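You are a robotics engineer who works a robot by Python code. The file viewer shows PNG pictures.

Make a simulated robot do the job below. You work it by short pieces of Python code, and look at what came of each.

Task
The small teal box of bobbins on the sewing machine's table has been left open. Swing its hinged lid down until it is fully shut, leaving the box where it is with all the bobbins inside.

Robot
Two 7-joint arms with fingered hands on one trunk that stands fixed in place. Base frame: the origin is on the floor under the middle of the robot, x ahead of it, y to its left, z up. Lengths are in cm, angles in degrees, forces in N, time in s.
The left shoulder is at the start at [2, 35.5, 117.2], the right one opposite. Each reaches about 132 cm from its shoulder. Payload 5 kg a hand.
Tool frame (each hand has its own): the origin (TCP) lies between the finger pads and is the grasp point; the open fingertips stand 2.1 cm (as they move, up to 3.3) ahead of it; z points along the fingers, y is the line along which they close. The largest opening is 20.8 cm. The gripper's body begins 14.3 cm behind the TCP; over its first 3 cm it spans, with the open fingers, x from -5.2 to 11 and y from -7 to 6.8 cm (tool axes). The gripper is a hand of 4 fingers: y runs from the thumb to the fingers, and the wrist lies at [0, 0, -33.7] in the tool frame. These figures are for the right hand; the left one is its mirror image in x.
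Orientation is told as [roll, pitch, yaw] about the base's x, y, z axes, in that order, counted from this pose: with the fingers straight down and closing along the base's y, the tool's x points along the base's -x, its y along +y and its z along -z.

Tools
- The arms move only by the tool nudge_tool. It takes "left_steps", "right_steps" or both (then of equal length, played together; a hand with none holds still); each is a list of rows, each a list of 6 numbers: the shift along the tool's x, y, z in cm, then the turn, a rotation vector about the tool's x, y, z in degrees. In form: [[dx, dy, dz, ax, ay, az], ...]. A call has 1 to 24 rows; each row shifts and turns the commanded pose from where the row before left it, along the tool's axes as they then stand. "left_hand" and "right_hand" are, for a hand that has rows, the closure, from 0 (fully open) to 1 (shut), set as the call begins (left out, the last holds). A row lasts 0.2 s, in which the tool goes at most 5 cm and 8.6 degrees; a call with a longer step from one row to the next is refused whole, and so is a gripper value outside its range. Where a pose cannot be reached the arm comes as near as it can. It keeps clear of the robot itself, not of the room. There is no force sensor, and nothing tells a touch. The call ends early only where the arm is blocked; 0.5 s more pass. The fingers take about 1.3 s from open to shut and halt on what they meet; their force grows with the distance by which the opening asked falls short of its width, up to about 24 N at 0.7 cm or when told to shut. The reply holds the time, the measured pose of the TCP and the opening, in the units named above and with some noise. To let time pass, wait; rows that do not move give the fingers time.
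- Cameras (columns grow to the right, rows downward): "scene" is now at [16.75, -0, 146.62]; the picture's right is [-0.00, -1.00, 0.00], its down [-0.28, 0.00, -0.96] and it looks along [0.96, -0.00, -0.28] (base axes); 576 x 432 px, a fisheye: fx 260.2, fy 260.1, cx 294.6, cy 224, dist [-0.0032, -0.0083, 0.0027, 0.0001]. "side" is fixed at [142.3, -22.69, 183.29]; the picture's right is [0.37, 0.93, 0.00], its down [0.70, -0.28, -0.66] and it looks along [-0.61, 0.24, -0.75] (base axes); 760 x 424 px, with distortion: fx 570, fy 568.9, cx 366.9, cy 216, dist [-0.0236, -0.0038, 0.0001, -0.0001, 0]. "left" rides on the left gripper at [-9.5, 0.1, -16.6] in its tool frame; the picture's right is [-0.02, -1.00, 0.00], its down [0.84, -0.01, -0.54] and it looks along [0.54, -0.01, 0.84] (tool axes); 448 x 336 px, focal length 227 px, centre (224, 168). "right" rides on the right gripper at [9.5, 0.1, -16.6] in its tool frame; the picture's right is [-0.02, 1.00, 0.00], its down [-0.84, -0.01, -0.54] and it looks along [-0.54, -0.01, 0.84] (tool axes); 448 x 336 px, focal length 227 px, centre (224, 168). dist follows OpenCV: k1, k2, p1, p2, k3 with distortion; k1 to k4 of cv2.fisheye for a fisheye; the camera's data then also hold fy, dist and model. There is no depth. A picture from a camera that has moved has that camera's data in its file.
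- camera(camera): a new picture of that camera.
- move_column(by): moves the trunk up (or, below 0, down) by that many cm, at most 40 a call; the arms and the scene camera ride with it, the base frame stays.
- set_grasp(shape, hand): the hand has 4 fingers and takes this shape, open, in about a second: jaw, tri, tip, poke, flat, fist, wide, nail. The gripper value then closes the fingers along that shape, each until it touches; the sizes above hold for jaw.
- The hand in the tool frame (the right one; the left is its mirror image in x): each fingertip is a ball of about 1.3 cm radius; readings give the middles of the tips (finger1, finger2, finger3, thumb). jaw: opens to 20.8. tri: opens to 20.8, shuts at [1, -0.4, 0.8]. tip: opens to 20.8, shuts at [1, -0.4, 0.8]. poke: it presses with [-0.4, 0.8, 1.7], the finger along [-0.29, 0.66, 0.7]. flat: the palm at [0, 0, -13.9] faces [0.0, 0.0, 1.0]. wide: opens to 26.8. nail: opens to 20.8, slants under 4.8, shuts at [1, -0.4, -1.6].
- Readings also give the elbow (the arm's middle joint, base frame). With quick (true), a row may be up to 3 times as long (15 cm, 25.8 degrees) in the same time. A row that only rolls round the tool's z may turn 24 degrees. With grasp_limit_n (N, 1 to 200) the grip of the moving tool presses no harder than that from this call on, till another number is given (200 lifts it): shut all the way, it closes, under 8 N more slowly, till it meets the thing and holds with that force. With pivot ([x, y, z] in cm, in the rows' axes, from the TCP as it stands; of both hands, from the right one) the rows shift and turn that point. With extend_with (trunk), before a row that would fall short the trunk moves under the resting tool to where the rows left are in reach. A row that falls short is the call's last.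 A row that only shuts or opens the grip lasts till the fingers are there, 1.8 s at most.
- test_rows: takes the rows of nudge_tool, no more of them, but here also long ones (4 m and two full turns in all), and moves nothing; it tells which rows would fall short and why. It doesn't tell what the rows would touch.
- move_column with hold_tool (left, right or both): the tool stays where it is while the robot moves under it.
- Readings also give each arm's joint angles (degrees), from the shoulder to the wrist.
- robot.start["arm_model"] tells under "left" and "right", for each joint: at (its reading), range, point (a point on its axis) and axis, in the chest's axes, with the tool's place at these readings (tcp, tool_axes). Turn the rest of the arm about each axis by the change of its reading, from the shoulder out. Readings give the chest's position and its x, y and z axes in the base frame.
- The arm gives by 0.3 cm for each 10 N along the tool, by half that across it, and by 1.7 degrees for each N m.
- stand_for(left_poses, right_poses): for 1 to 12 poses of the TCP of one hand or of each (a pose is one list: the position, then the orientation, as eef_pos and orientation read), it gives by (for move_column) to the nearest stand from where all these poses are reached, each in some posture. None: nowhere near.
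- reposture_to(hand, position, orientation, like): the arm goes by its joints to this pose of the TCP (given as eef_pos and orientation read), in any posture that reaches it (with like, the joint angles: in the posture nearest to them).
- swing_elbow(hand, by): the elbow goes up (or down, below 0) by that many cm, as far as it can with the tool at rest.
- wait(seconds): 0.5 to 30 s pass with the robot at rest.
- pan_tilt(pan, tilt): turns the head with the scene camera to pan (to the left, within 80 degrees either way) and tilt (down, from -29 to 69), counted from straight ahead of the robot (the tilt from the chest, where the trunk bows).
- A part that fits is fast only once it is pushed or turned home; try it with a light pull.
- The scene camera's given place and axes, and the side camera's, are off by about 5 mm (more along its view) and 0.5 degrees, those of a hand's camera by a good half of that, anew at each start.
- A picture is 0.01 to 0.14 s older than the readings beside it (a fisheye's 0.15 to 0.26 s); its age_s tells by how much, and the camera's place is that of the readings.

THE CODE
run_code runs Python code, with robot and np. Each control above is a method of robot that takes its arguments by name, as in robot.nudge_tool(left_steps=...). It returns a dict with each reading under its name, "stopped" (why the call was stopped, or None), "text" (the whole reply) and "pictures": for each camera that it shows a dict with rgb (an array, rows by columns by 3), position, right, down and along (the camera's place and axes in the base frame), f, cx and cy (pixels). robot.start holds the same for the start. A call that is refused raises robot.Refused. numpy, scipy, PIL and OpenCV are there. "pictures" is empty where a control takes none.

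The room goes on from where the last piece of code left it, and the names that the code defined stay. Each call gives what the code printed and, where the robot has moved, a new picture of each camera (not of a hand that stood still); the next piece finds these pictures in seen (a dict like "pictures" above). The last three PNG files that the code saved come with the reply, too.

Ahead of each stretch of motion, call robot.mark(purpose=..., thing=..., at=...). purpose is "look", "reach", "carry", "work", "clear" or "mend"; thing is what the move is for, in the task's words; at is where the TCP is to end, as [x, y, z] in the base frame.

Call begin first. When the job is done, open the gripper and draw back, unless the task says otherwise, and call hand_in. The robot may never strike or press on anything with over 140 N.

Request:
begin()

```text
The code runs in /workdir/runs/start0.
clock: 0.0
left_eef_pos: [55.13, 39.03, 100.47]
left_orientation: [0.0, 0.1, 9.4]
left_width: 20.78
left_shape: jaw
left_fingertips: [[-2.89, 11.7, 0.82], [2.89, 11.74, 0.84], [2.89, -11.64, 0.88], [-2.84, -11.74, 0.82]]
left_joint angles: [-27.7, 135.7, 32.9, 119.7, -56.0, 68.7, -33.4]
left_elbow: [22.36, 69.82, 149.38]
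right_eef_pos: [82.27, -23.66, 98.66]
right_orientation: [0.0, 0.0, 9.4]
right_width: 20.8
right_shape: jaw
right_fingertips: [[2.86, 11.57, 0.86], [-2.89, 11.59, 0.86], [-2.9, -11.6, 0.98], [2.89, -11.78, 0.84]]
right_joint angles: [98.1, 27.3, -85.5, 74.7, -85.2, 99.8, 128.7]
right_elbow: [48.66, -55.49, 124.06]
trunk travel left (down, up): [-55.0, 7.1]
chest position: [0.02, 0.03, 117.26]
chest axes: [[1.0, 0.0, -0.0016], [0.0, 1.0, 0.0], [0.0016, 0.0, 1.0]]
head pan, tilt: [0.0, 16.3]
at 0 s; pictures: scene, right, left, side
```

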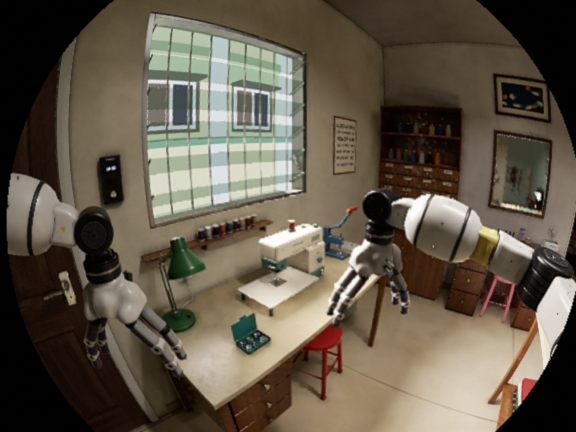

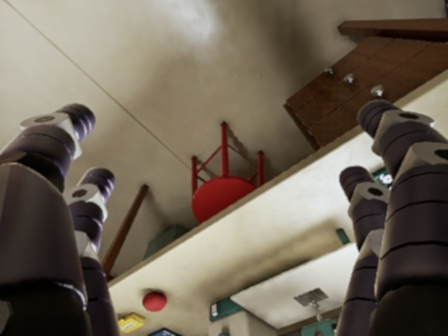

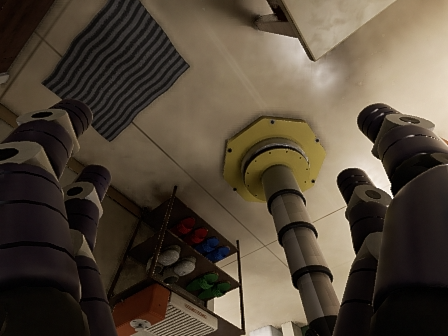

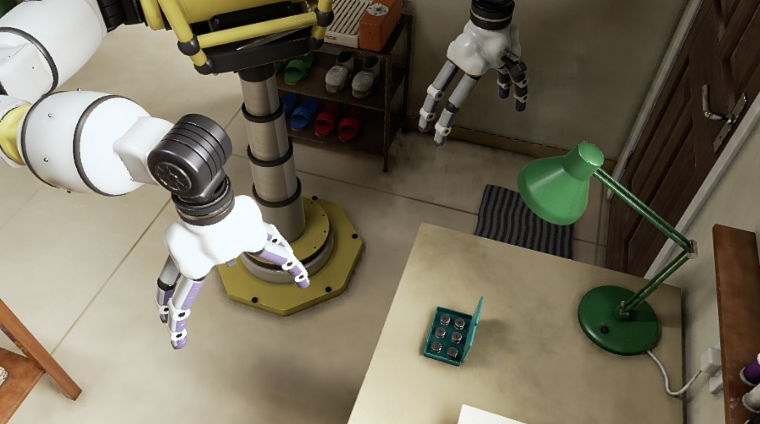

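```python
import numpy as np, cv2
from PIL import Image
S=robot.start
print(S.keys())
for k,v in S['pictures'].items():
    print(k,{a:(b if a!='rgb' else b.shape) for a,b in v.items()})
def crop(p,x0,y0,x1,y1,s,name):
    im=Image.fromarray(p['rgb']).crop((x0,y0,x1,y1)).resize(((x1-x0)*s,(y1-y0)*s),Image.BICUBIC); im.save(name)
crop(S['pictures']['scene'],215,295,295,375,12,'a.png')
crop(S['pictures']['side'],405,280,505,380,10,'b.png')
print(S['arm_model'])
```

```text
dict_keys(['stopped', 'text', 'clock', 'left_eef_pos', 'left_orientation', 'left_width', 'left_shape', 'left_fingertips', 'left_joint angles', 'left_elbow', 'right_eef_pos', 'right_orientation', 'right_width', 'right_shape', 'right_fingertips', 'right_joint angles', 'right_elbow', 'trunk travel left (down, up)', 'chest position', 'chest axes', 'head pan, tilt', 'pictures', 'arm_model'])
scene {'position': array([ 16.75,  -0.  , 146.62]), 'right': array([-4.e-04, -1.e+00,  0.e+00]), 'down': array([-2.811e-01,  1.000e-04, -9.597e-01]), 'along': array([ 9.597e-01, -4.000e-04, -2.811e-01]), 'f': 260.2, 'cx': 294.6, 'cy': 224.0, 'fy': 260.1, 'dist': array([-0.0032, -0.0083,  0.0027,  0.0001]), 'model': 'fisheye', 'age_s': 0.245, 'rgb': (432, 576, 3)}
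right {'position': array([ 72.76, -25.02, 115.43]), 'right': array([-1.482e-01,  9.889e-01, -6.000e-04]), 'down': array([0.8335, 0.1253, 0.5381]), 'along': array([ 0.5322,  0.0793, -0.8429]), 'f': 227.4, 'cx': 224.0, 'cy': 168.0, 'age_s': 0.027, 'rgb': (336, 448, 3)}
left {'position': array([ 64.43,  40.83, 117.01]), 'right': array([ 1.777e-01, -9.841e-01, -3.000e-04]), 'down': array([-0.83  , -0.15  ,  0.5372]), 'along': array([-0.5287, -0.0952, -0.8434]), 'f': 227.4, 'cx': 224.0, 'cy': 168.0, 'age_s': 0.039, 'rgb': (336, 448, 3)}
side {'position': array([142.3 , -22.69, 183.29]), 'right': array([0.3719, 0.9283, 0.    ]), 'down': array([ 0.7008, -0.2807, -0.6558]), 'along': array([-0.6088,  0.2439, -0.7549]), 'f': 570.0, 'cx': 366.9, 'cy': 216.0, 'fy': 568.9, 'dist': array([-0.0236, -0.0038,  0.0001, -0.0001,  0.    ]), 'model': 'radial', 'age_s': 0.034, 'rgb': (424, 760, 3)}
{'left': {'at': [-27.72, 135.67, 32.88, 119.7, -55.99, 68.73, -33.39], 'range': [[-66.0, 170.0], [-23.0, 147.0], [-147.0, 147.0], [2.0, 144.0], [-164.0, 164.0], [-115.0, 115.0], [-172.0, 172.0]], 'point': [[2.01, 26.86, 0.0], [2.01, 35.53, 0.0], [7.09, 46.21, 9.68], [22.39, 69.7, 32.06], [34.7, 60.95, 28.57], [54.98, 39.08, 17.0], [54.99, 39.08, 11.5]], 'axis': [[0.0, -1.0, 0.0], [0.8852, 0.0, -0.4653], [-0.3328, -0.6988, -0.6332], [0.2075, 0.6008, -0.772], [-0.6341, 0.6836, 0.3615], [0.7335, 0.6797, 0.0015], [-0.002, 0.0, 1.0]], 'slides': [False, False, False, False, False, False, False], 'tcp': [55.05, 39.08, -16.71], 'tool_axes': [[-0.9865, -0.1638, -0.002], [-0.1638, 0.9865, -0.0003], [0.002, 0.0, -1.0]]}, 'right': {'at': [98.12, 27.34, -85.47, 74.69, -85.19, 99.78, 128.67], 'range': [[-66.0, 170.0], [-23.0, 147.0], [-147.0, 147.0], [2.0, 144.0], [-164.0, 164.0], [-115.0, 115.0], [-172.0, 172.0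]], 'point': [[2.01, -26.86, 0.0], [2.01, -35.53, 0.0], [15.45, -42.55, 1.92], [48.46, -55.64, 6.92], [61.1, -47.13, 9.8], [82.16, -23.68, 15.27], [82.17, -23.68, 9.77]], 'axis': [[0.0, -1.0, 0.0], [0.1412, 0.0, -0.99], [0.8794, -0.4592, 0.1254], [-0.1767, -0.0702, 0.9818], [0.6586, 0.7329, 0.1709], [-0.7437, 0.6685, -0.0007], [0.0013, 0.0003, -1.0]], 'slides': [False, False, False, False, False, False, False], 'tcp': [82.2, -23.67, -18.44], 'tool_axes': [[-0.9866, -0.1629, -0.0013], [-0.1629, 0.9866, 0.0001], [0.0013, 0.0003, -1.0]]}}
at 0 s; pictures: a.png, b.png
```

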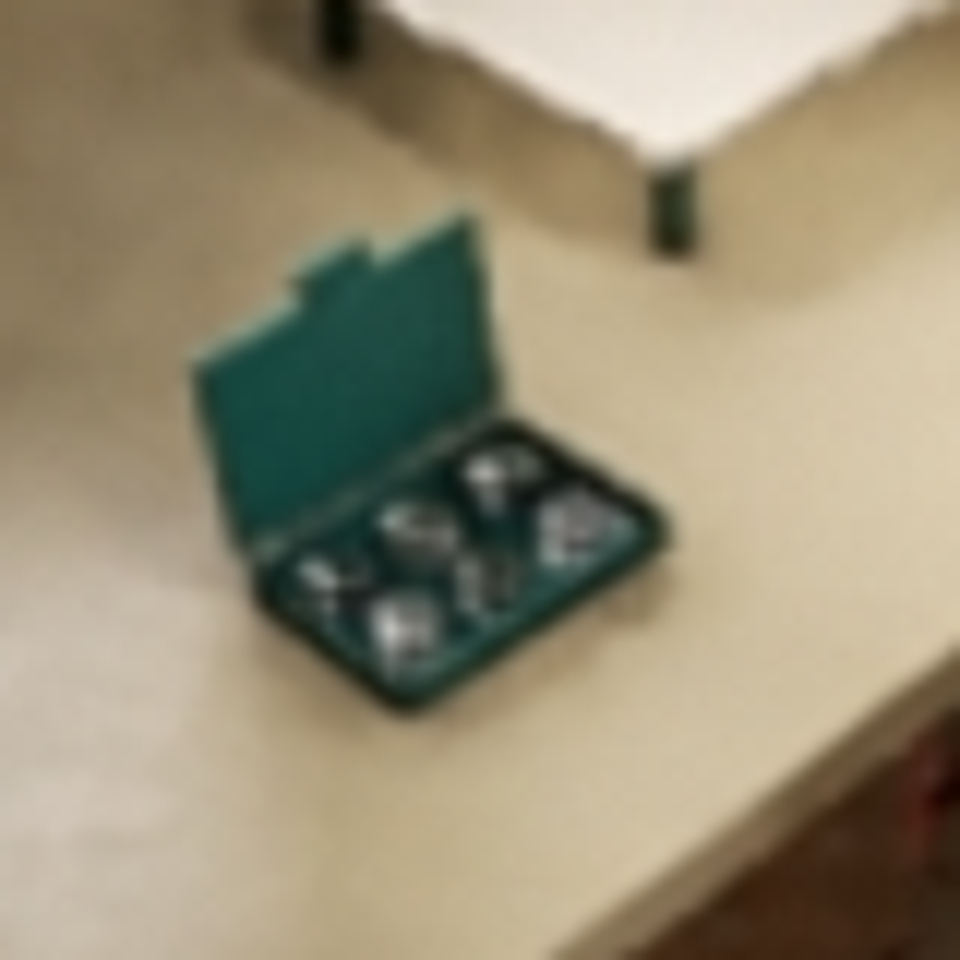

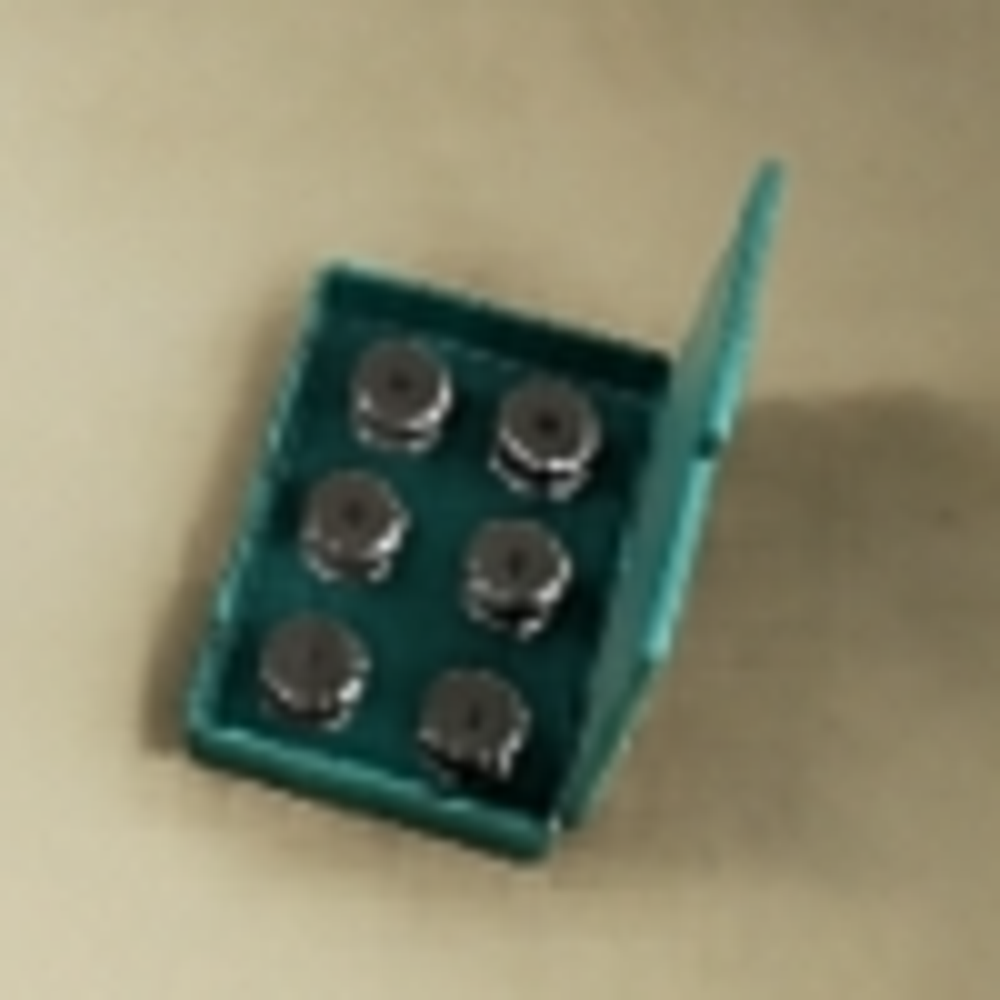

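```python
def ray(p,u,v):
    K=np.array([[p['f'],0,p['cx']],[0,p.get('fy',p['f']),p['cy']],[0,0,1.]])
    pt=np.array([[[u,v]]],float)
    if p.get('model')=='fisheye': q=cv2.fisheye.undistortPoints(pt,K,np.array(p['dist'],float))[0,0]
    elif 'dist' in p: q=cv2.undistortPoints(pt,K,np.array(p['dist'],float))[0,0]
    else: q=np.array([(u-p['cx'])/p['f'],(v-p['cy'])/p['f']])
    d=q[0]*np.array(p['right'])+q[1]*np.array(p['down'])+np.array(p['along'])
    return np.array(p['position'],float),d/np.linalg.norm(d)
def proj(p,X):
    X=np.atleast_2d(X)-np.array(p['position'])
    c=np.stack([X@p['right'],X@p['down'],X@p['along']],1)
    K=np.array([[p['f'],0,p['cx']],[0,p.get('fy',p['f']),p['cy']],[0,0,1.]])
    if p.get('model')=='fisheye': return cv2.fisheye.projectPoints(c[:,None,:],np.zeros(3),np.zeros(3),K,np.array(p['dist'],float))[0][:,0]
    return cv2.projectPoints(c,np.zeros(3),np.zeros(3),K,np.array(p.get('dist',np.zeros(5)),float))[0][:,0]
def tri(rs):
    A=sum(np.eye(3)-np.outer(d,d) for o,d in rs); b=sum((np.eye(3)-np.outer(d,d))@o for o,d in rs)
    X=np.linalg.solve(A,b); return X,[np.linalg.norm(np.cross(X-o,d)) for o,d in rs]
sc=S['pictures']['scene']; sd=S['pictures']['side']
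pts={'lidN':((197,365),(772,160)),'lidF':((470,212),(655,690)),'hN':((250,560),(672,360)),'hF':((503,410),(555,820)),'fN':((405,690),(330,265)),'fF':((668,515),(195,715)),'tabN':((300,272),(712,455)),'tabF':((358,240),(660,640))}
for k,(a,b) in pts.items():
    X,e=tri([ray(sc,215+a[0]/12-.5,295+a[1]/12-.5),ray(sd,405+b[0]/10-.5,280+b[1]/10-.5)])
    print(k,X.round(2),np.round(e,2))
def avg(cam,n=8):
    ps=[robot.camera(camera=cam)['pictures'][cam] for i in range(n)]
    p=dict(ps[-1]); p['rgb']=np.mean([q['rgb'] for q in ps],0).round().astype(np.uint8); return p
sc=avg('scene'); sd=avg('side')
crop(sc,130,190,400,432,4,'a.png')
crop(sd,405,280,505,380,10,'b.png')
crop(sc,215,295,295,375,12,'c.png')
```

```text
lidN [91.91 23.08 85.52] [0.47 0.47]
lidF [101.37  15.57  85.06] [0.71 0.71]
hN [91.52 22.26 77.65] [0.49 0.49]
hF [100.09  15.    77.57] [0.55 0.55]
fN [86.44 16.6  77.15] [0.39 0.39]
fF [95.19  9.15 77.34] [0.38 0.38]
tabN [97.15 19.86 85.09] [1.45 1.45]
tabF [99.95 17.91 84.25] [2.04 2.04]
at 0 s; pictures: a.png, b.png, c.png
```

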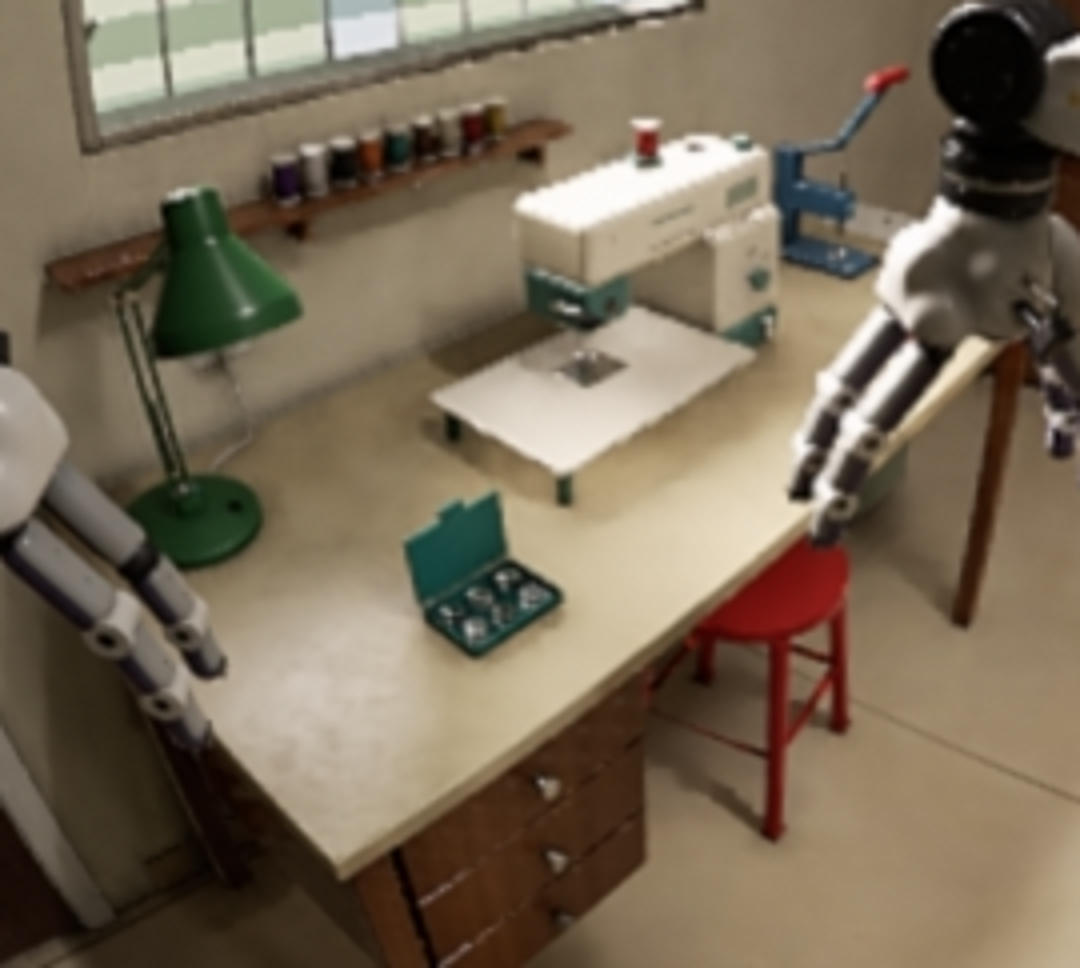

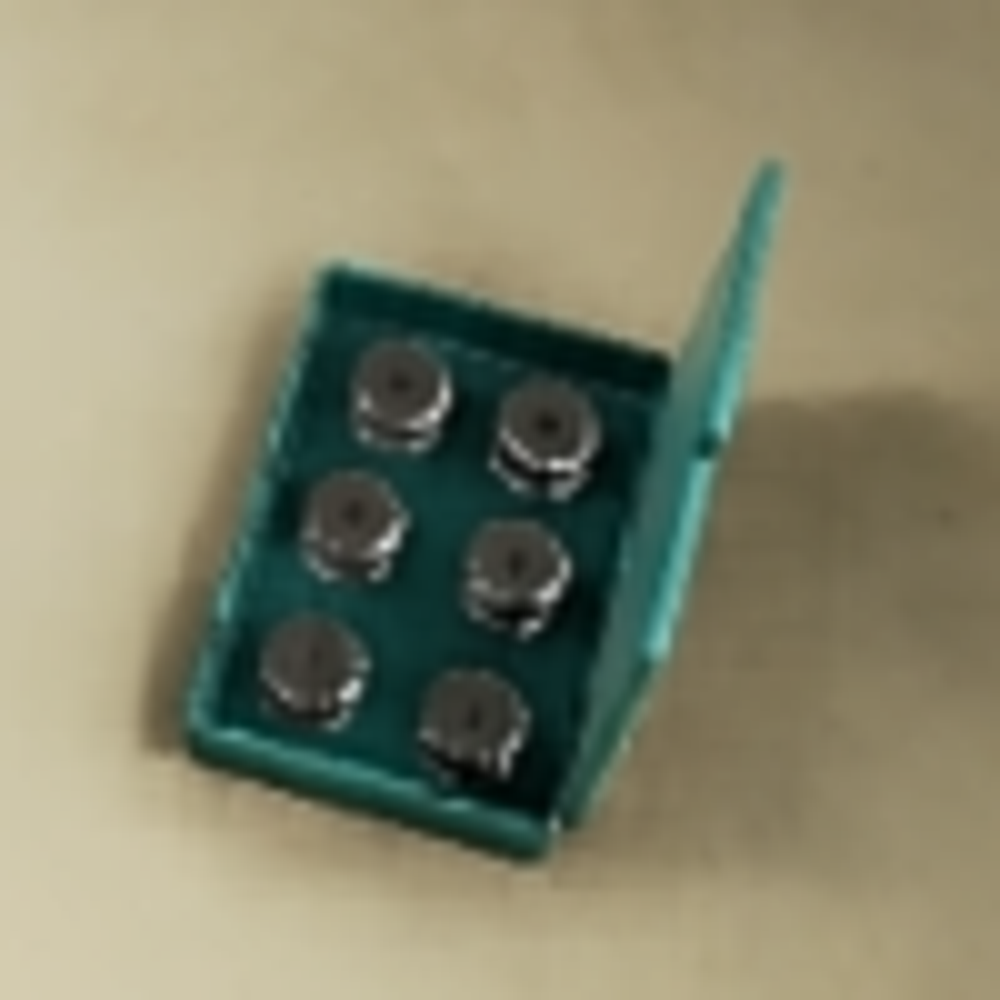

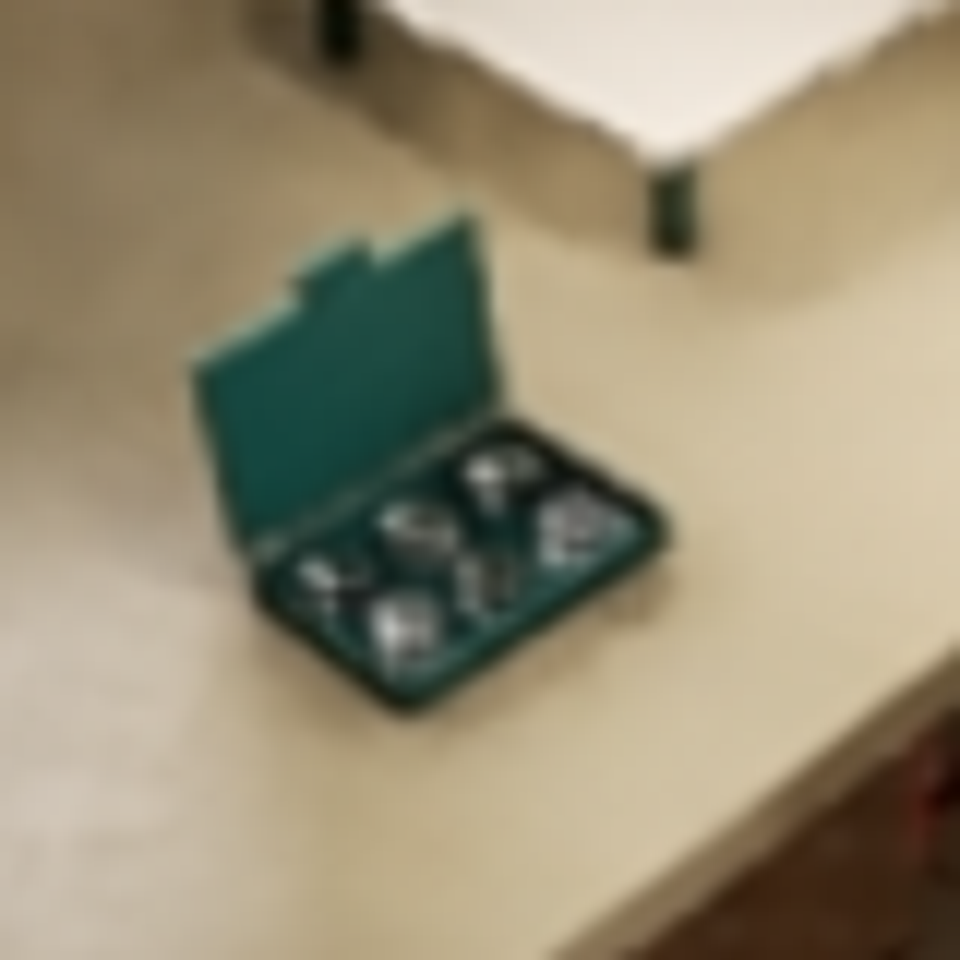

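```python
from scipy.optimize import least_squares
def s4(a): return (130+a[0]/4-.5,190+a[1]/4-.5)
for k,(a,b) in {'cap':((188,192),(590,153)),'shade':((228,328),(552,195)),'base':((195,515),(620,318)),'elbow':((122,292),(692,250)),'tablecorner':((340,868),(421,223)),'plate':((436,400),(520,420)),'plate2':((565,470),(462,405))}.items():
    X,e=tri([ray(sc,*s4(a)),ray(sd,*b)]); print(k,X.round(1),np.round(e,2))
def boxpts(q):
    cx,cy,cz,yaw,L,W,ang=q[:7]
    a=np.array([np.cos(yaw),np.sin(yaw),0]); f=np.array([np.sin(yaw),-np.cos(yaw),0]); c=np.array([cx,cy,cz]); z=np.array([0,0,1.])
    l=f*np.cos(ang)+z*np.sin(ang)
    return {'hN':c-a*L/2,'hF':c+a*L/2,'fN':c-a*L/2+f*W,'fF':c+a*L/2+f*W,'lidN':c-a*L/2+l*(W+q[7]),'lidF':c+a*L/2+l*(W+q[7]),
      'tabN':c-a*1.3+l*(W+q[7]+q[8]),'tabF':c+a*1.3+l*(W+q[7]+q[8])}
pts={'lidN':((195,365),(775,160)),'lidF':((472,210),(665,655)),'hN':((250,562),(675,355)),'hF':((505,408),(555,825)),'fN':((405,692),(328,262)),'fF':((670,515),(190,720)),'tabN':((296,272),None),'tabF':((360,237),(718,450))}
def res(q):
    P=boxpts(q); r=[]
    for k,(a,b) in pts.items():
        r+=list(proj(sc,P[k])[0]-np.array([215+a[0]/12-.5,295+a[1]/12-.5])-q[9:11])
        if b: r+=list(proj(sd,P[k])[0]-np.array([405+b[0]/10-.5,280+b[1]/10-.5])-q[11:13])
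    return np.r_[r,q[9:11]/2.6*.5,q[11:13]/5.5*.5]
o=least_squares(res,[96,18.6,77.5,-.7,11.4,7.6,1.7,0,1,0,0,0,0]); q=o.x
print(q.round(2),np.degrees(q[[3,6]]),o.fun.round(1))
for k,v in boxpts(q).items(): print(k,v.round(2))
crop(sd,380,100,760,424,3,'a.png')
```

```text
cap [ 91.4  38.  119.7] [0.75 0.75]
shade [ 89.3  35.2 108.5] [0.75 0.75]
base [103.7  51.7  77. ] [0.34 0.34]
elbow [106.3  55.6 103. ] [0.96 0.96]
tablecorner [61.8 24.4 74.7] [0.29 0.29]
plate [116.5  21.   85.1] [4.43 4.43]
plate2 [109.8   9.7  82.1] [0.55 0.55]
[95.47 18.34 76.88 -0.7  11.64  7.68  1.7   0.43  0.8   1.93  2.22 -0.23
 -0.61] [-40.38627785  97.6887514 ] [-0.1 -0.2  0.5  0.6 -0.2 -0.1 -0.2 -0.2 -0.3  0.3 -0.2  0.3  0.3 -0.
  0.   0.5 -0.1 -0.8 -0.2 -0.1 -0.  -0.7 -0.2  0.1  0.3  0.7  0.2  0.8
  0.3 -1.3  0.4  0.4 -0.  -0.1]
hN [91.03 22.11 76.88]
hF [99.9  14.57 76.88]
fN [86.05 16.26 76.88]
fF [94.92  8.71 76.88]
lidN [91.73 22.94 84.93]
lidF [100.6   15.39  84.93]
tabN [95.25 20.09 85.73]
tabF [97.23 18.4  85.73]
at 0 s; pictures: a.png
```

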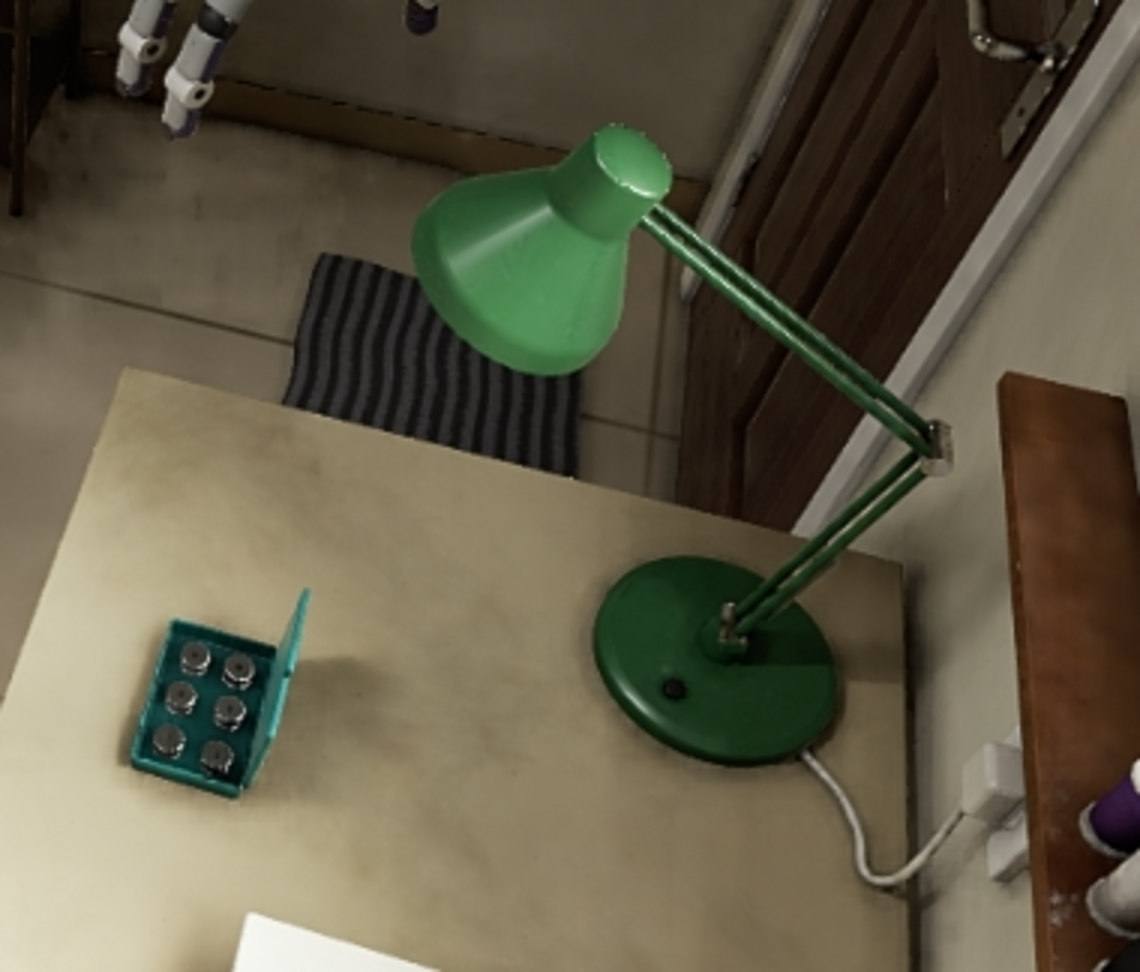

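```python
robot.mark(purpose="reach",thing="lid of the teal bobbin box",at=[98,21,92])
r=robot.set_grasp(shape="poke",hand="right")
print(r['text'])
p=robot.camera(camera='side')['pictures']['side']; crop(p,120,150,340,380,4,'a.png')
p=robot.camera(camera='scene')['pictures']['scene']; crop(p,310,210,430,330,8,'b.png')
```

```text
clock: 1.6
left_eef_pos: [55.13, 39.03, 100.47]
left_orientation: [0.0, 0.1, 9.4]
left_width: 20.78
left_shape: jaw
left_fingertips: [[-2.89, 11.7, 0.82], [2.89, 11.74, 0.84], [2.89, -11.64, 0.88], [-2.84, -11.74, 0.82]]
left_joint angles: [-27.7, 135.7, 32.9, 119.7, -56.0, 68.7, -33.4]
left_elbow: [22.36, 69.82, 149.38]
right_eef_pos: [82.28, -23.67, 98.68]
right_orientation: [0.0, 0.0, 9.4]
right_width: 0.0
right_shape: poke
right_fingertips: [[2.95, 1.37, -5.04], [-2.84, 1.52, -4.91], [-2.92, -1.41, -4.93], [0.16, 0.48, 0.96]]
right_joint angles: [98.1, 27.4, -85.5, 74.7, -85.2, 99.7, 128.7]
right_elbow: [48.39, -55.62, 124.13]
trunk travel left (down, up): [-55.0, 7.1]
chest position: [0.02, 0.03, 117.26]
chest axes: [[1.0, 0.0, -0.0016], [0.0, 1.0, 0.0], [0.0016, 0.0, 1.0]]
head pan, tilt: [0.0, 16.3]
at 2 s; pictures: scene, right, side, a.png, b.png
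```

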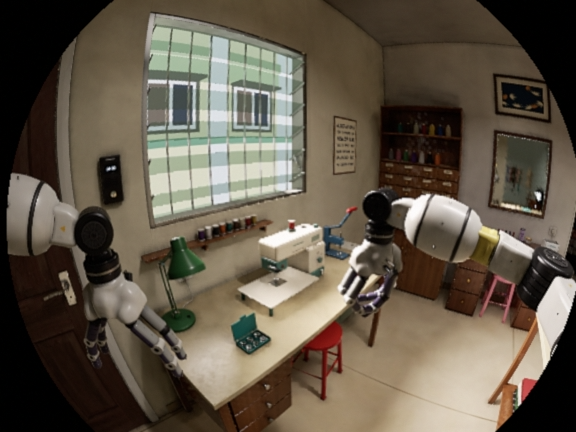

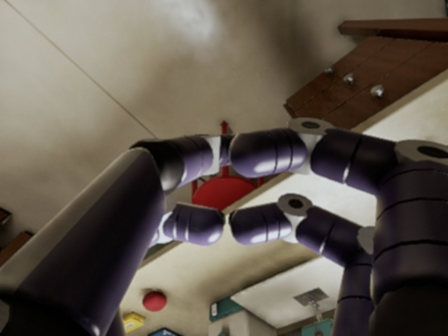

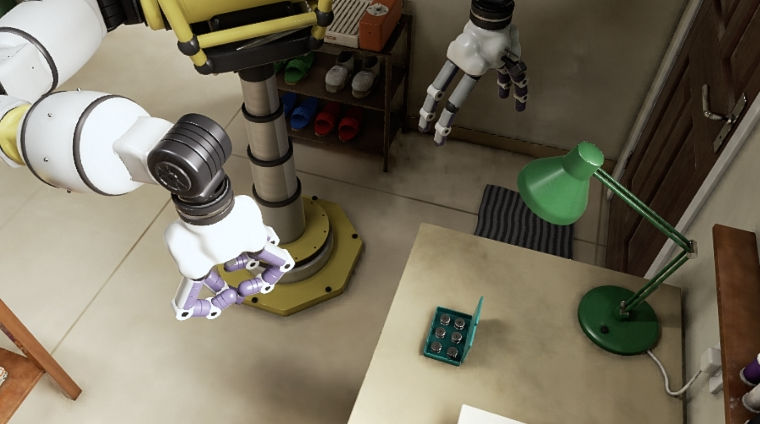

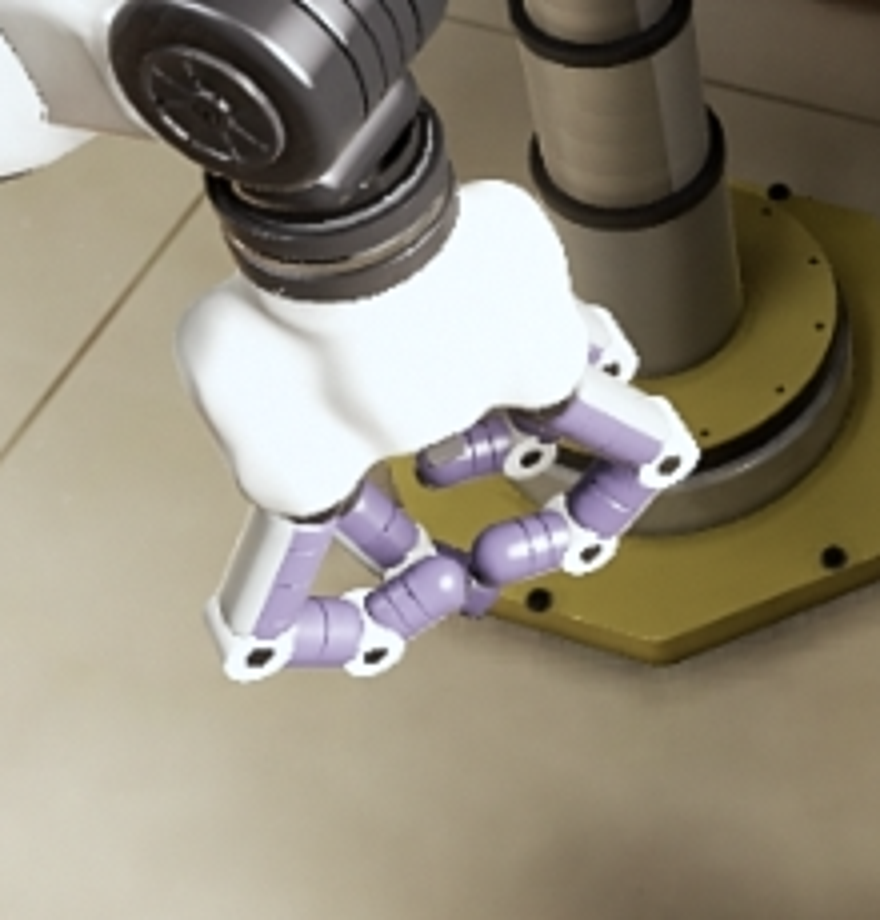

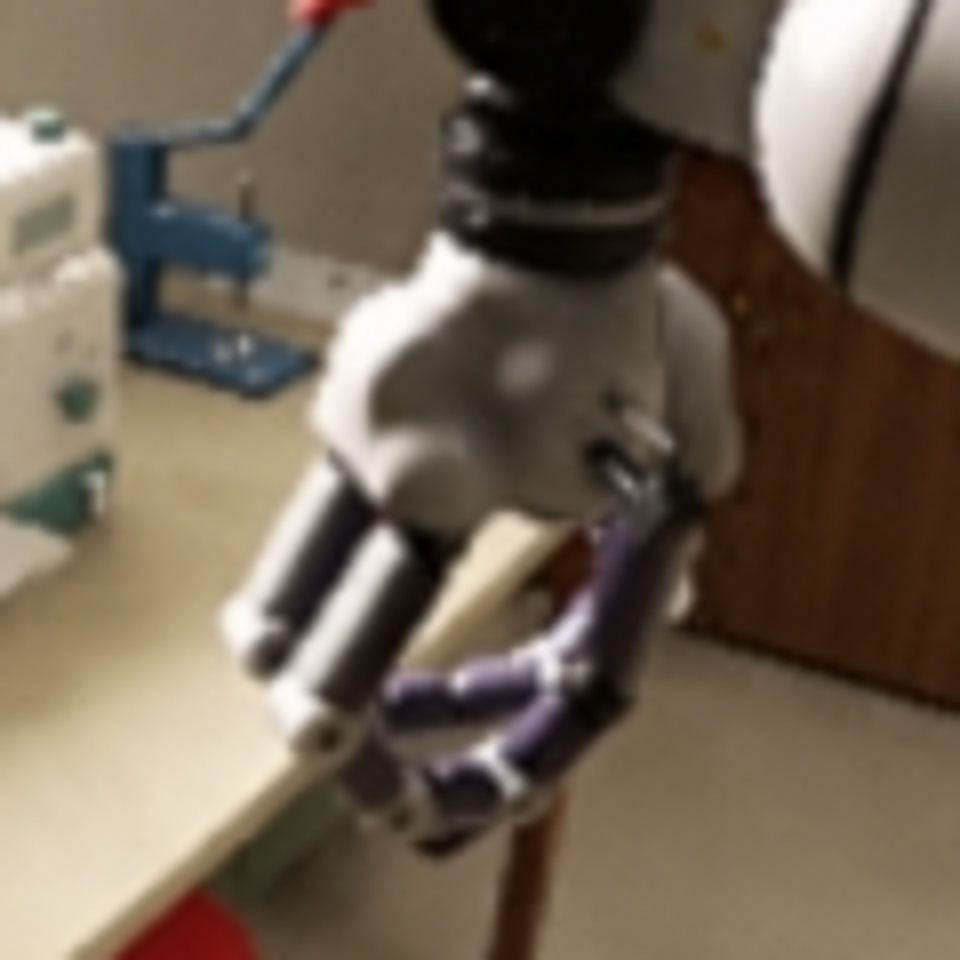

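```python
from scipy.spatial.transform import Rotation as Rot, Slerp
R0=np.diag([-1.,1,-1])
def Rof(o): return Rot.from_euler('xyz',o,degrees=True).as_matrix()@R0
def eul(R): return Rot.from_matrix(R@R0.T).as_euler('xyz',degrees=True)
H=q[:3].copy(); A=np.array([np.cos(q[3]),np.sin(q[3]),0]); B=np.array([-A[1],A[0],0]); Z=np.array([0,0,1.])
tip=np.array([0.16,0.48,0.96]); dfin=np.array([-.29,.66,.7])
def mkR(th,az,yaw):
    ax=np.array([np.sin(np.radians(az)),-np.cos(np.radians(az)),0])
    return Rot.from_rotvec(ax*np.radians(th)).as_matrix()@Rof([0,0,yaw])
def rows_of(p0,Ra,poses):
    out=[]
    for p,R in poses:
        out.append(list(Ra.T@(p-p0))+list(Rot.from_matrix(Ra.T@R).as_rotvec(degrees=True))); p0,Ra=p,R
    return [[float(x) for x in r] for r in out]
P0=np.array(r['right_eef_pos']); Rs=Rof(r['right_orientation'])
for th,az,yaw in [(28,35,110),(32,35,110),(32,35,125),(36,35,125),(32,35,-80)]:
    R=mkR(th,az,yaw); d=R@dfin
    print(th,az,yaw,'z',R[:,2].round(2),'finger a,b,z',np.round([d@A,d@B,d[2]],2),'x',np.round([R[:,0]@A,R[:,0]@B,R[2,0]],2),'y',np.round([R[:,1]@A,R[:,1]@B,R[2,1]],2))
    poses=[(H+B*b+Z*z-R@tip,R) for b,z in [(4.5,14),(4.5,6.5),(0,7),(-4,6),(-6,1.8)]]
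    t=robot.test_rows(right_steps=rows_of(P0,Rs,poses)); print(t['text'])
```

```text
28 35 110 z [ 0.38  0.27 -0.88] finger a,b,z [-0.48 -0.05 -0.88] x [ 0.88 -0.46 -0.12] y [-0.47 -0.76 -0.45]
every row is in reach
right fingertips at the last pose, as now bent (base frame): [[89.5, 9.4, 83.2], [87.3, 14.7, 83.8], [89.8, 15.6, 85.1], [91.6, 13.7, 78.8]]
32 35 110 z [ 0.43  0.3  -0.85] finger a,b,z [-0.46  0.01 -0.89] x [ 0.88 -0.46 -0.14] y [-0.46 -0.73 -0.51]
every row is in reach
right fingertips at the last pose, as now bent (base frame): [[89.2, 9.2, 82.9], [87.0, 14.5, 83.5], [89.5, 15.3, 85.1], [91.6, 13.7, 78.8]]
32 35 125 z [ 0.43  0.3  -0.85] finger a,b,z [-0.33 -0.11 -0.94] x [ 0.97 -0.25  0.  ] y [-0.21 -0.82 -0.53]
every row is in reach
right fingertips at the last pose, as now bent (base frame): [[89.9, 9.3, 83.2], [86.5, 14.0, 83.1], [88.6, 15.5, 84.7], [91.6, 13.8, 78.8]]
36 35 125 z [ 0.48  0.34 -0.81] finger a,b,z [-0.31 -0.05 -0.95] x [ 0.97 -0.25  0.  ] y [-0.2  -0.78 -0.59]
every row is in reach
right fingertips at the last pose, as now bent (base frame): [[89.6, 9.1, 82.9], [86.3, 13.8, 82.8], [88.3, 15.2, 84.6], [91.6, 13.7, 78.8]]
32 35 -80 z [ 0.43  0.3  -0.85] finger a,b,z [ 0.72  0.61 -0.34] x [-0.79  0.58  0.22] y [0.6  0.64 0.48]
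right hand would fall short: row 1, 2, 3, 4, 5 (row 1: joint 3, 7 at its end (1 is at the shoulder); short by 13.1 cm and 27.0 degrees; another posture of the arm reaches the last pose; with extend_with the robot looks for a place from which the rows are in reach)
right fingertips at the last pose, as now bent (base frame): [[89.1, 14.6, 84.8], [90.6, 9.2, 83.4], [87.9, 8.9, 82.0], [91.4, 13.8, 78.7]]
at 2 s; pictures: scene, side
```

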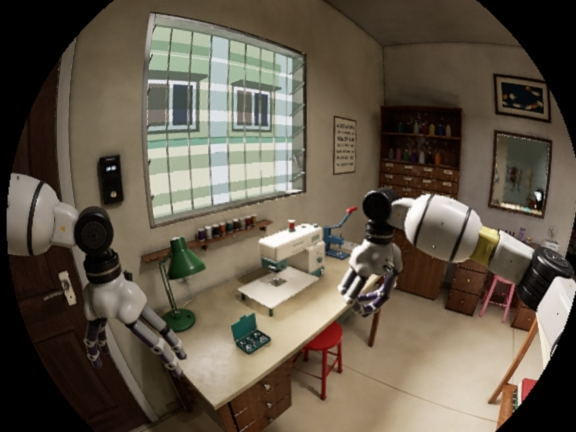

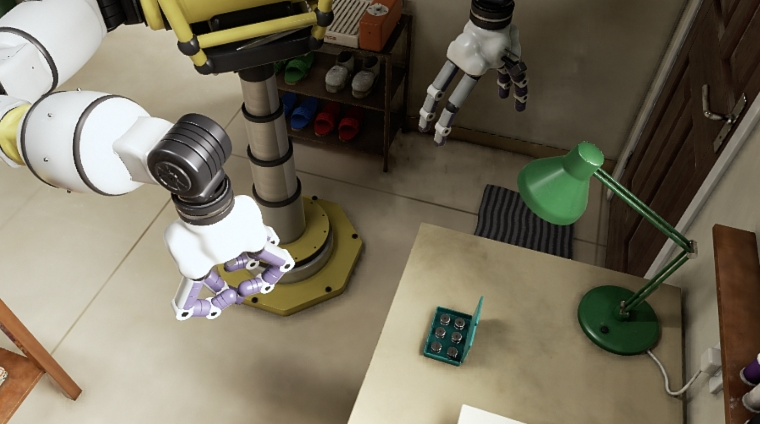

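```python
def seg(a,b,r,n=6): return [(np.array(a)*(1-t)+np.array(b)*t,r) for t in np.linspace(0,1,n)]
hand=[]
for sx,sy in [(1,1),(-1,1),(-1,-1)]:
    hand+=seg([2.9*sx,5.2*sy,-14.5],[2.9*sx,9.3*sy,-6.5],1.6)+seg([2.9*sx,9.3*sy,-6.5],[2.9*sx,5.3*sy,-4.2],1.6)+seg([2.9*sx,5.3*sy,-4.2],[2.9*sx,1.4*sy,-5],1.4)
thumb=seg([2.9,-5.2,-14.5],[3.3,-6.3,-5.5],1.6)+seg([3.3,-6.3,-5.5],[1.3,-2.3,-1.9],1.5)+seg([1.3,-2.3,-1.9],tip,1.3)
body=[(np.array([x,y,z]),2.) for x in(-3.6,0,3.6) for y in(-5.4,0,5.4) for z in(-16,-19,-22)]+seg([0,0,-22],[0,0,-36],6)+[(np.array([9.5,0,-16.6]),2.5)]
# shade cone
cap=np.array([91.4,38,119.7]); rim=np.array([89.2,34.8,107.5]); ax=(rim-cap)/np.linalg.norm(rim-cap); u=np.cross(ax,[1,0,0]);u/=np.linalg.norm(u); v=np.cross(ax,u)
lamp=np.array([cap+(rim-cap)*t+rr*(np.cos(w)*u+np.sin(w)*v) for t,rr in[(0,2.6),(.35,2.8),(.7,5.2),(1,7.2)] for w in np.linspace(0,6.28,30)])
im=sd['rgb'].copy(); im=cv2.resize(im,None,fx=2,fy=2)
for x in proj(sd,lamp): cv2.circle(im,(int(x[0]*2+.5),int(x[1]*2+.5)),1,(255,0,0),-1)
Image.fromarray(im).save('a.png')
def clear(p,R,parts,cloud): return min(np.linalg.norm(cloud-(p+R@c),axis=1).min()-rr for c,rr in parts)
def lidcloud(ang):
    l=-B*np.cos(np.radians(ang))+Z*np.sin(np.radians(ang))
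    return np.array([H+A*a+l*s for a in np.linspace(-5.8,5.8,25) for s in np.linspace(0,8.9 if abs(a)<1.6 else 8.1,18)])
def ball(ang,s=6.6,off=1.6,a=0.):
    t=np.radians(ang); l=-B*np.cos(t)+Z*np.sin(t); n=B*np.sin(t)+Z*np.cos(t)
    return H+A*a+l*s+n*off
for cfg in [(30,35,118),(32,48,122),(32,55,128)]:
    R=mkR(*cfg); print(cfg,np.round([R@dfin@A,R@dfin@B],2))
    for b,z in [(4,13),(4,6.5)]:
        p=H+B*b+Z*z-R@tip; print(' ',b,z,'lamp',round(clear(p,R,hand+thumb+body,lamp),1),'lid',round(clear(p,R,hand+body,lidcloud(98)),1),round(clear(p,R,thumb,lidcloud(98)),1))
    for ang in (98,70,40,0):
        p=ball(ang)-R@tip; print('  ang',ang,'lid',round(clear(p,R,hand+body,lidcloud(ang)),1),round(clear(p,R,thumb[:-1],lidcloud(ang)),1),'low',round(min((p+R@c)[2]-rr for c,rr in hand+body),1))
    poses=[(H+B*b+Z*z-R@tip,R) for b,z in [(4,13),(4,6.5),(0,7),(-4,6),(-6,1.8)]]
    print(robot.test_rows(right_steps=rows_of(P0,Rs,poses))['text'])
```

```text
(30, 35, 118) [-0.4  -0.09]
  4 13 lamp 4.5 lid 6.0 3.7
  4 6.5 lamp 6.0 lid 0.8 1.7
  ang 98 lid 1.7 0.2 low 83.5
  ang 70 lid 1.9 0.6 low 83.9
  ang 40 lid 2.4 1.0 low 82.7
  ang 0 lid 3.8 1.1 low 78.8
every row is in reach
right fingertips at the last pose, as now bent (base frame): [[89.7, 9.3, 83.2], [86.8, 14.4, 83.4], [89.2, 15.5, 84.9], [91.6, 13.7, 78.7]]
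(32, 48, 122) [-0.46 -0.09]
  4 13 lamp 6.4 lid 5.7 3.7
  4 6.5 lamp 8.5 lid 1.3 1.7
  ang 98 lid 2.2 0.3 low 83.0
  ang 70 lid 2.2 0.6 low 83.5
  ang 40 lid 2.7 0.9 low 82.2
  ang 0 lid 4.3 1.0 low 78.3
every row is in reach
right fingertips at the last pose, as now bent (base frame): [[90.2, 8.8, 82.9], [87.0, 13.5, 83.6], [89.2, 14.8, 85.1], [91.6, 13.8, 78.8]]
(32, 55, 128) [-0.46 -0.14]
  4 13 lamp 7.0 lid 5.6 3.7
  4 6.5 lamp 9.1 lid 1.4 1.8
  ang 98 lid 2.3 0.3 low 83.0
  ang 70 lid 2.1 0.7 low 83.5
  ang 40 lid 2.6 1.0 low 82.2
  ang 0 lid 4.2 1.0 low 78.3
every row is in reach
right fingertips at the last pose, as now bent (base frame): [[90.8, 8.7, 82.8], [87.1, 13.0, 83.6], [89.2, 14.5, 85.1], [91.6, 13.8, 78.7]]
at 2 s; pictures: scene, side, a.png
```

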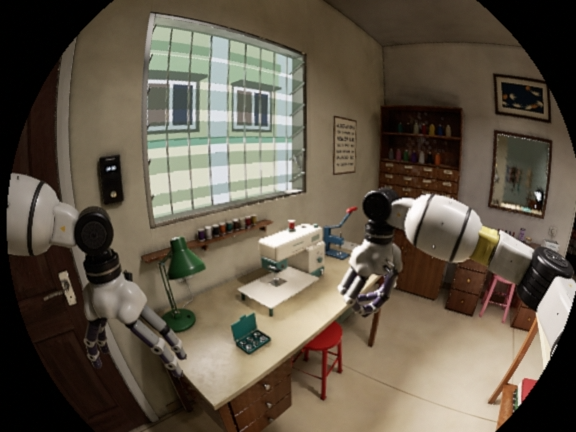

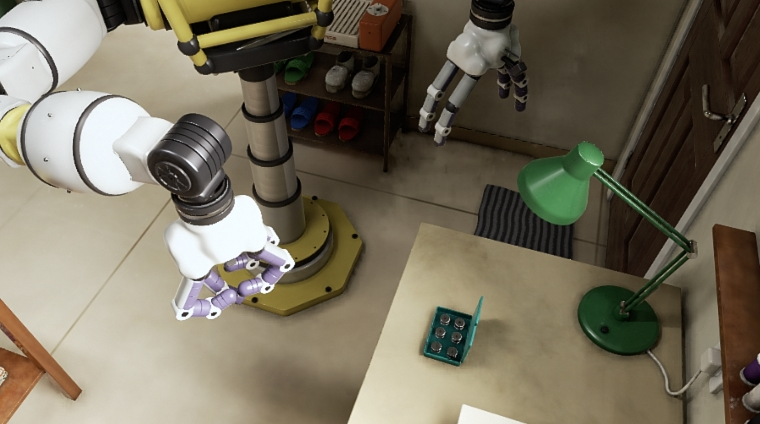

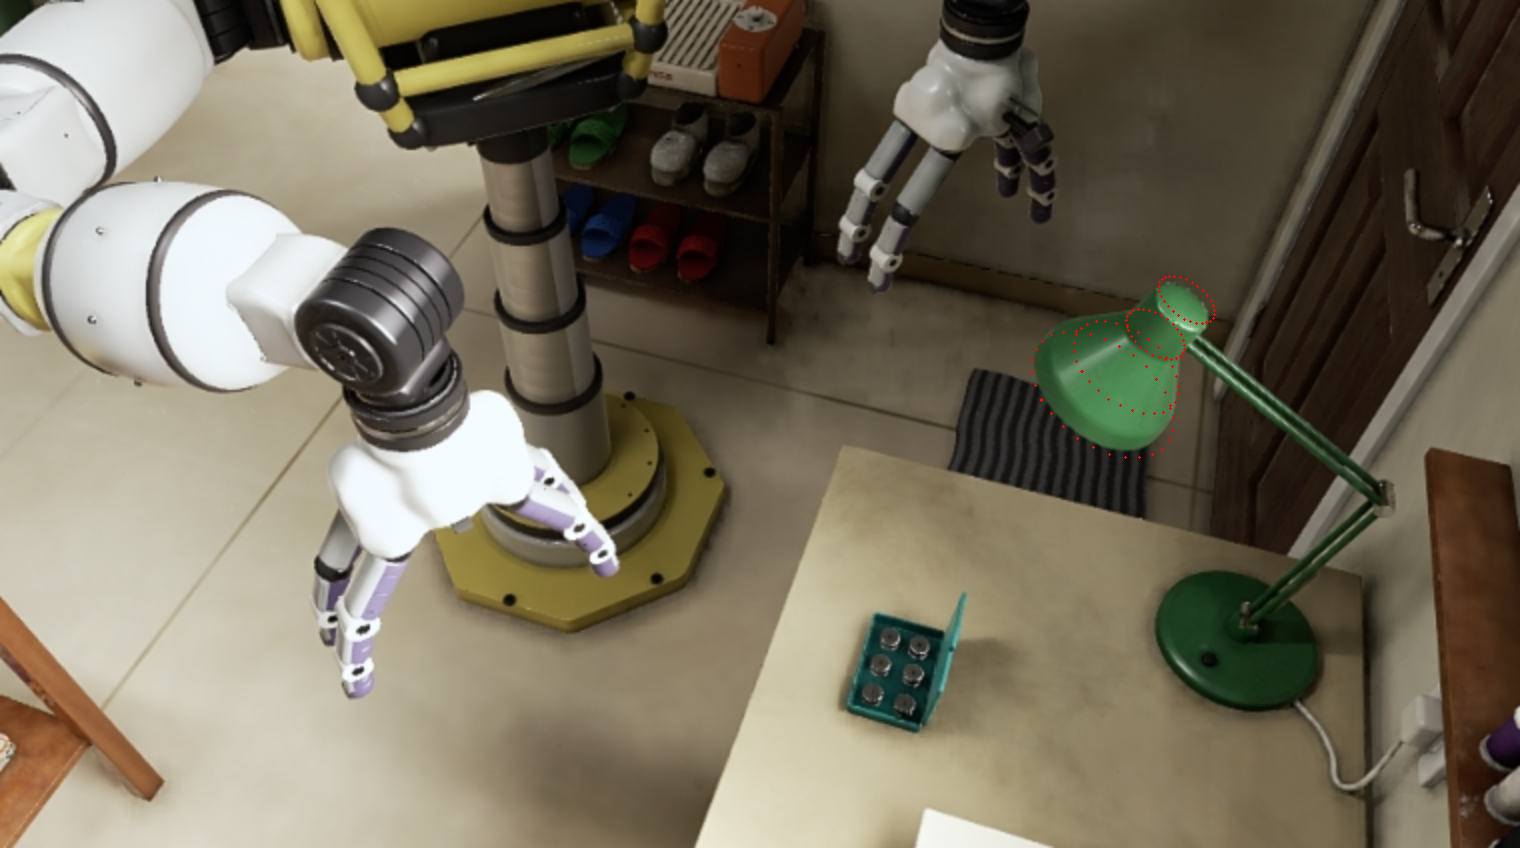

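```python
Rw=mkR(31,48,122)
def ease(n,k=3):
    w=np.array([min(1,(i+1)/(k+1),(n-i)/(k+1)) for i in range(n)]); return np.cumsum(w)/w.sum()
pg=H+B*3.7+Z*12.8-Rw@tip
sl=Slerp([0,1],Rot.from_matrix([Rs,Rw]))
poses=[]
for t in np.clip(ease(19),0,1):
    p=P0+(pg-P0)*t; p[2]=P0[2]+(pg[2]-P0[2])*t**2
    poses.append((p,sl(t).as_matrix()))
rows=rows_of(P0,Rs,poses)
print(np.linalg.norm(np.array(rows)[:,:3],axis=1).max(),np.linalg.norm(np.array(rows)[:,3:],axis=1).max())
print(min(clear(p,R,hand+thumb+body,lamp) for p,R in poses),min(clear(p,R,hand+thumb+body,lidcloud(98)) for p,R in poses))
t=robot.test_rows(right_steps=rows); print(t['text'])
if 'every row is in reach' in t['text']:
    robot.mark(purpose="reach",thing="lid of the teal bobbin box",at=[float(x) for x in pg])
    r=robot.nudge_tool(right_steps=rows); print(r['text'],pg,eul(Rw)); cmd=pg.copy()
```

```text
3.0869118125520405 7.209850685508989
6.440454651594033 3.2901263878280647
every row is in reach
right fingertips at the last pose, as now bent (base frame): [[96.6, 16.2, 93.9], [93.3, 21.0, 94.6], [95.6, 22.3, 96.1], [97.9, 21.1, 89.7]]
clock: 5.9
left_eef_pos: [55.14, 39.02, 100.47]
left_orientation: [0.0, 0.1, 9.4]
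left_width: 20.78
left_shape: jaw
left_fingertips: [[-2.89, 11.7, 0.82], [2.89, 11.74, 0.84], [2.89, -11.64, 0.88], [-2.84, -11.74, 0.82]]
left_joint angles: [-27.7, 135.7, 32.9, 119.7, -56.0, 68.7, -33.4]
left_elbow: [22.36, 69.82, 149.38]
right_eef_pos: [97.72, 20.99, 90.9]
right_orientation: [-29.9, -8.4, 124.1]
right_width: 0.0
right_shape: poke
right_fingertips: [[2.88, 1.66, -5.35], [-2.87, 1.8, -5.22], [-2.85, -1.7, -5.26], [-0.09, -0.05, 0.73]]
right_joint angles: [89.3, -8.6, -83.0, 39.6, -95.9, 63.0, 16.0]
right_elbow: [51.97, -24.21, 116.96]
right joints allow a turn about the tool's z of: [150.0, -180.0]
trunk travel left (down, up): [-55.0, 7.1]
chest position: [0.03, 0.03, 117.26]
chest axes: [[1.0, -0.0002, -0.0017], [0.0002, 1.0, 0.0001], [0.0017, -0.0001, 1.0]]
head pan, tilt: [0.0, 16.3] [97.80549047 21.12522663 90.76665094] [-30.01005561  -8.16149499 124.1910731 ]
at 6 s; pictures: scene, right, side
```

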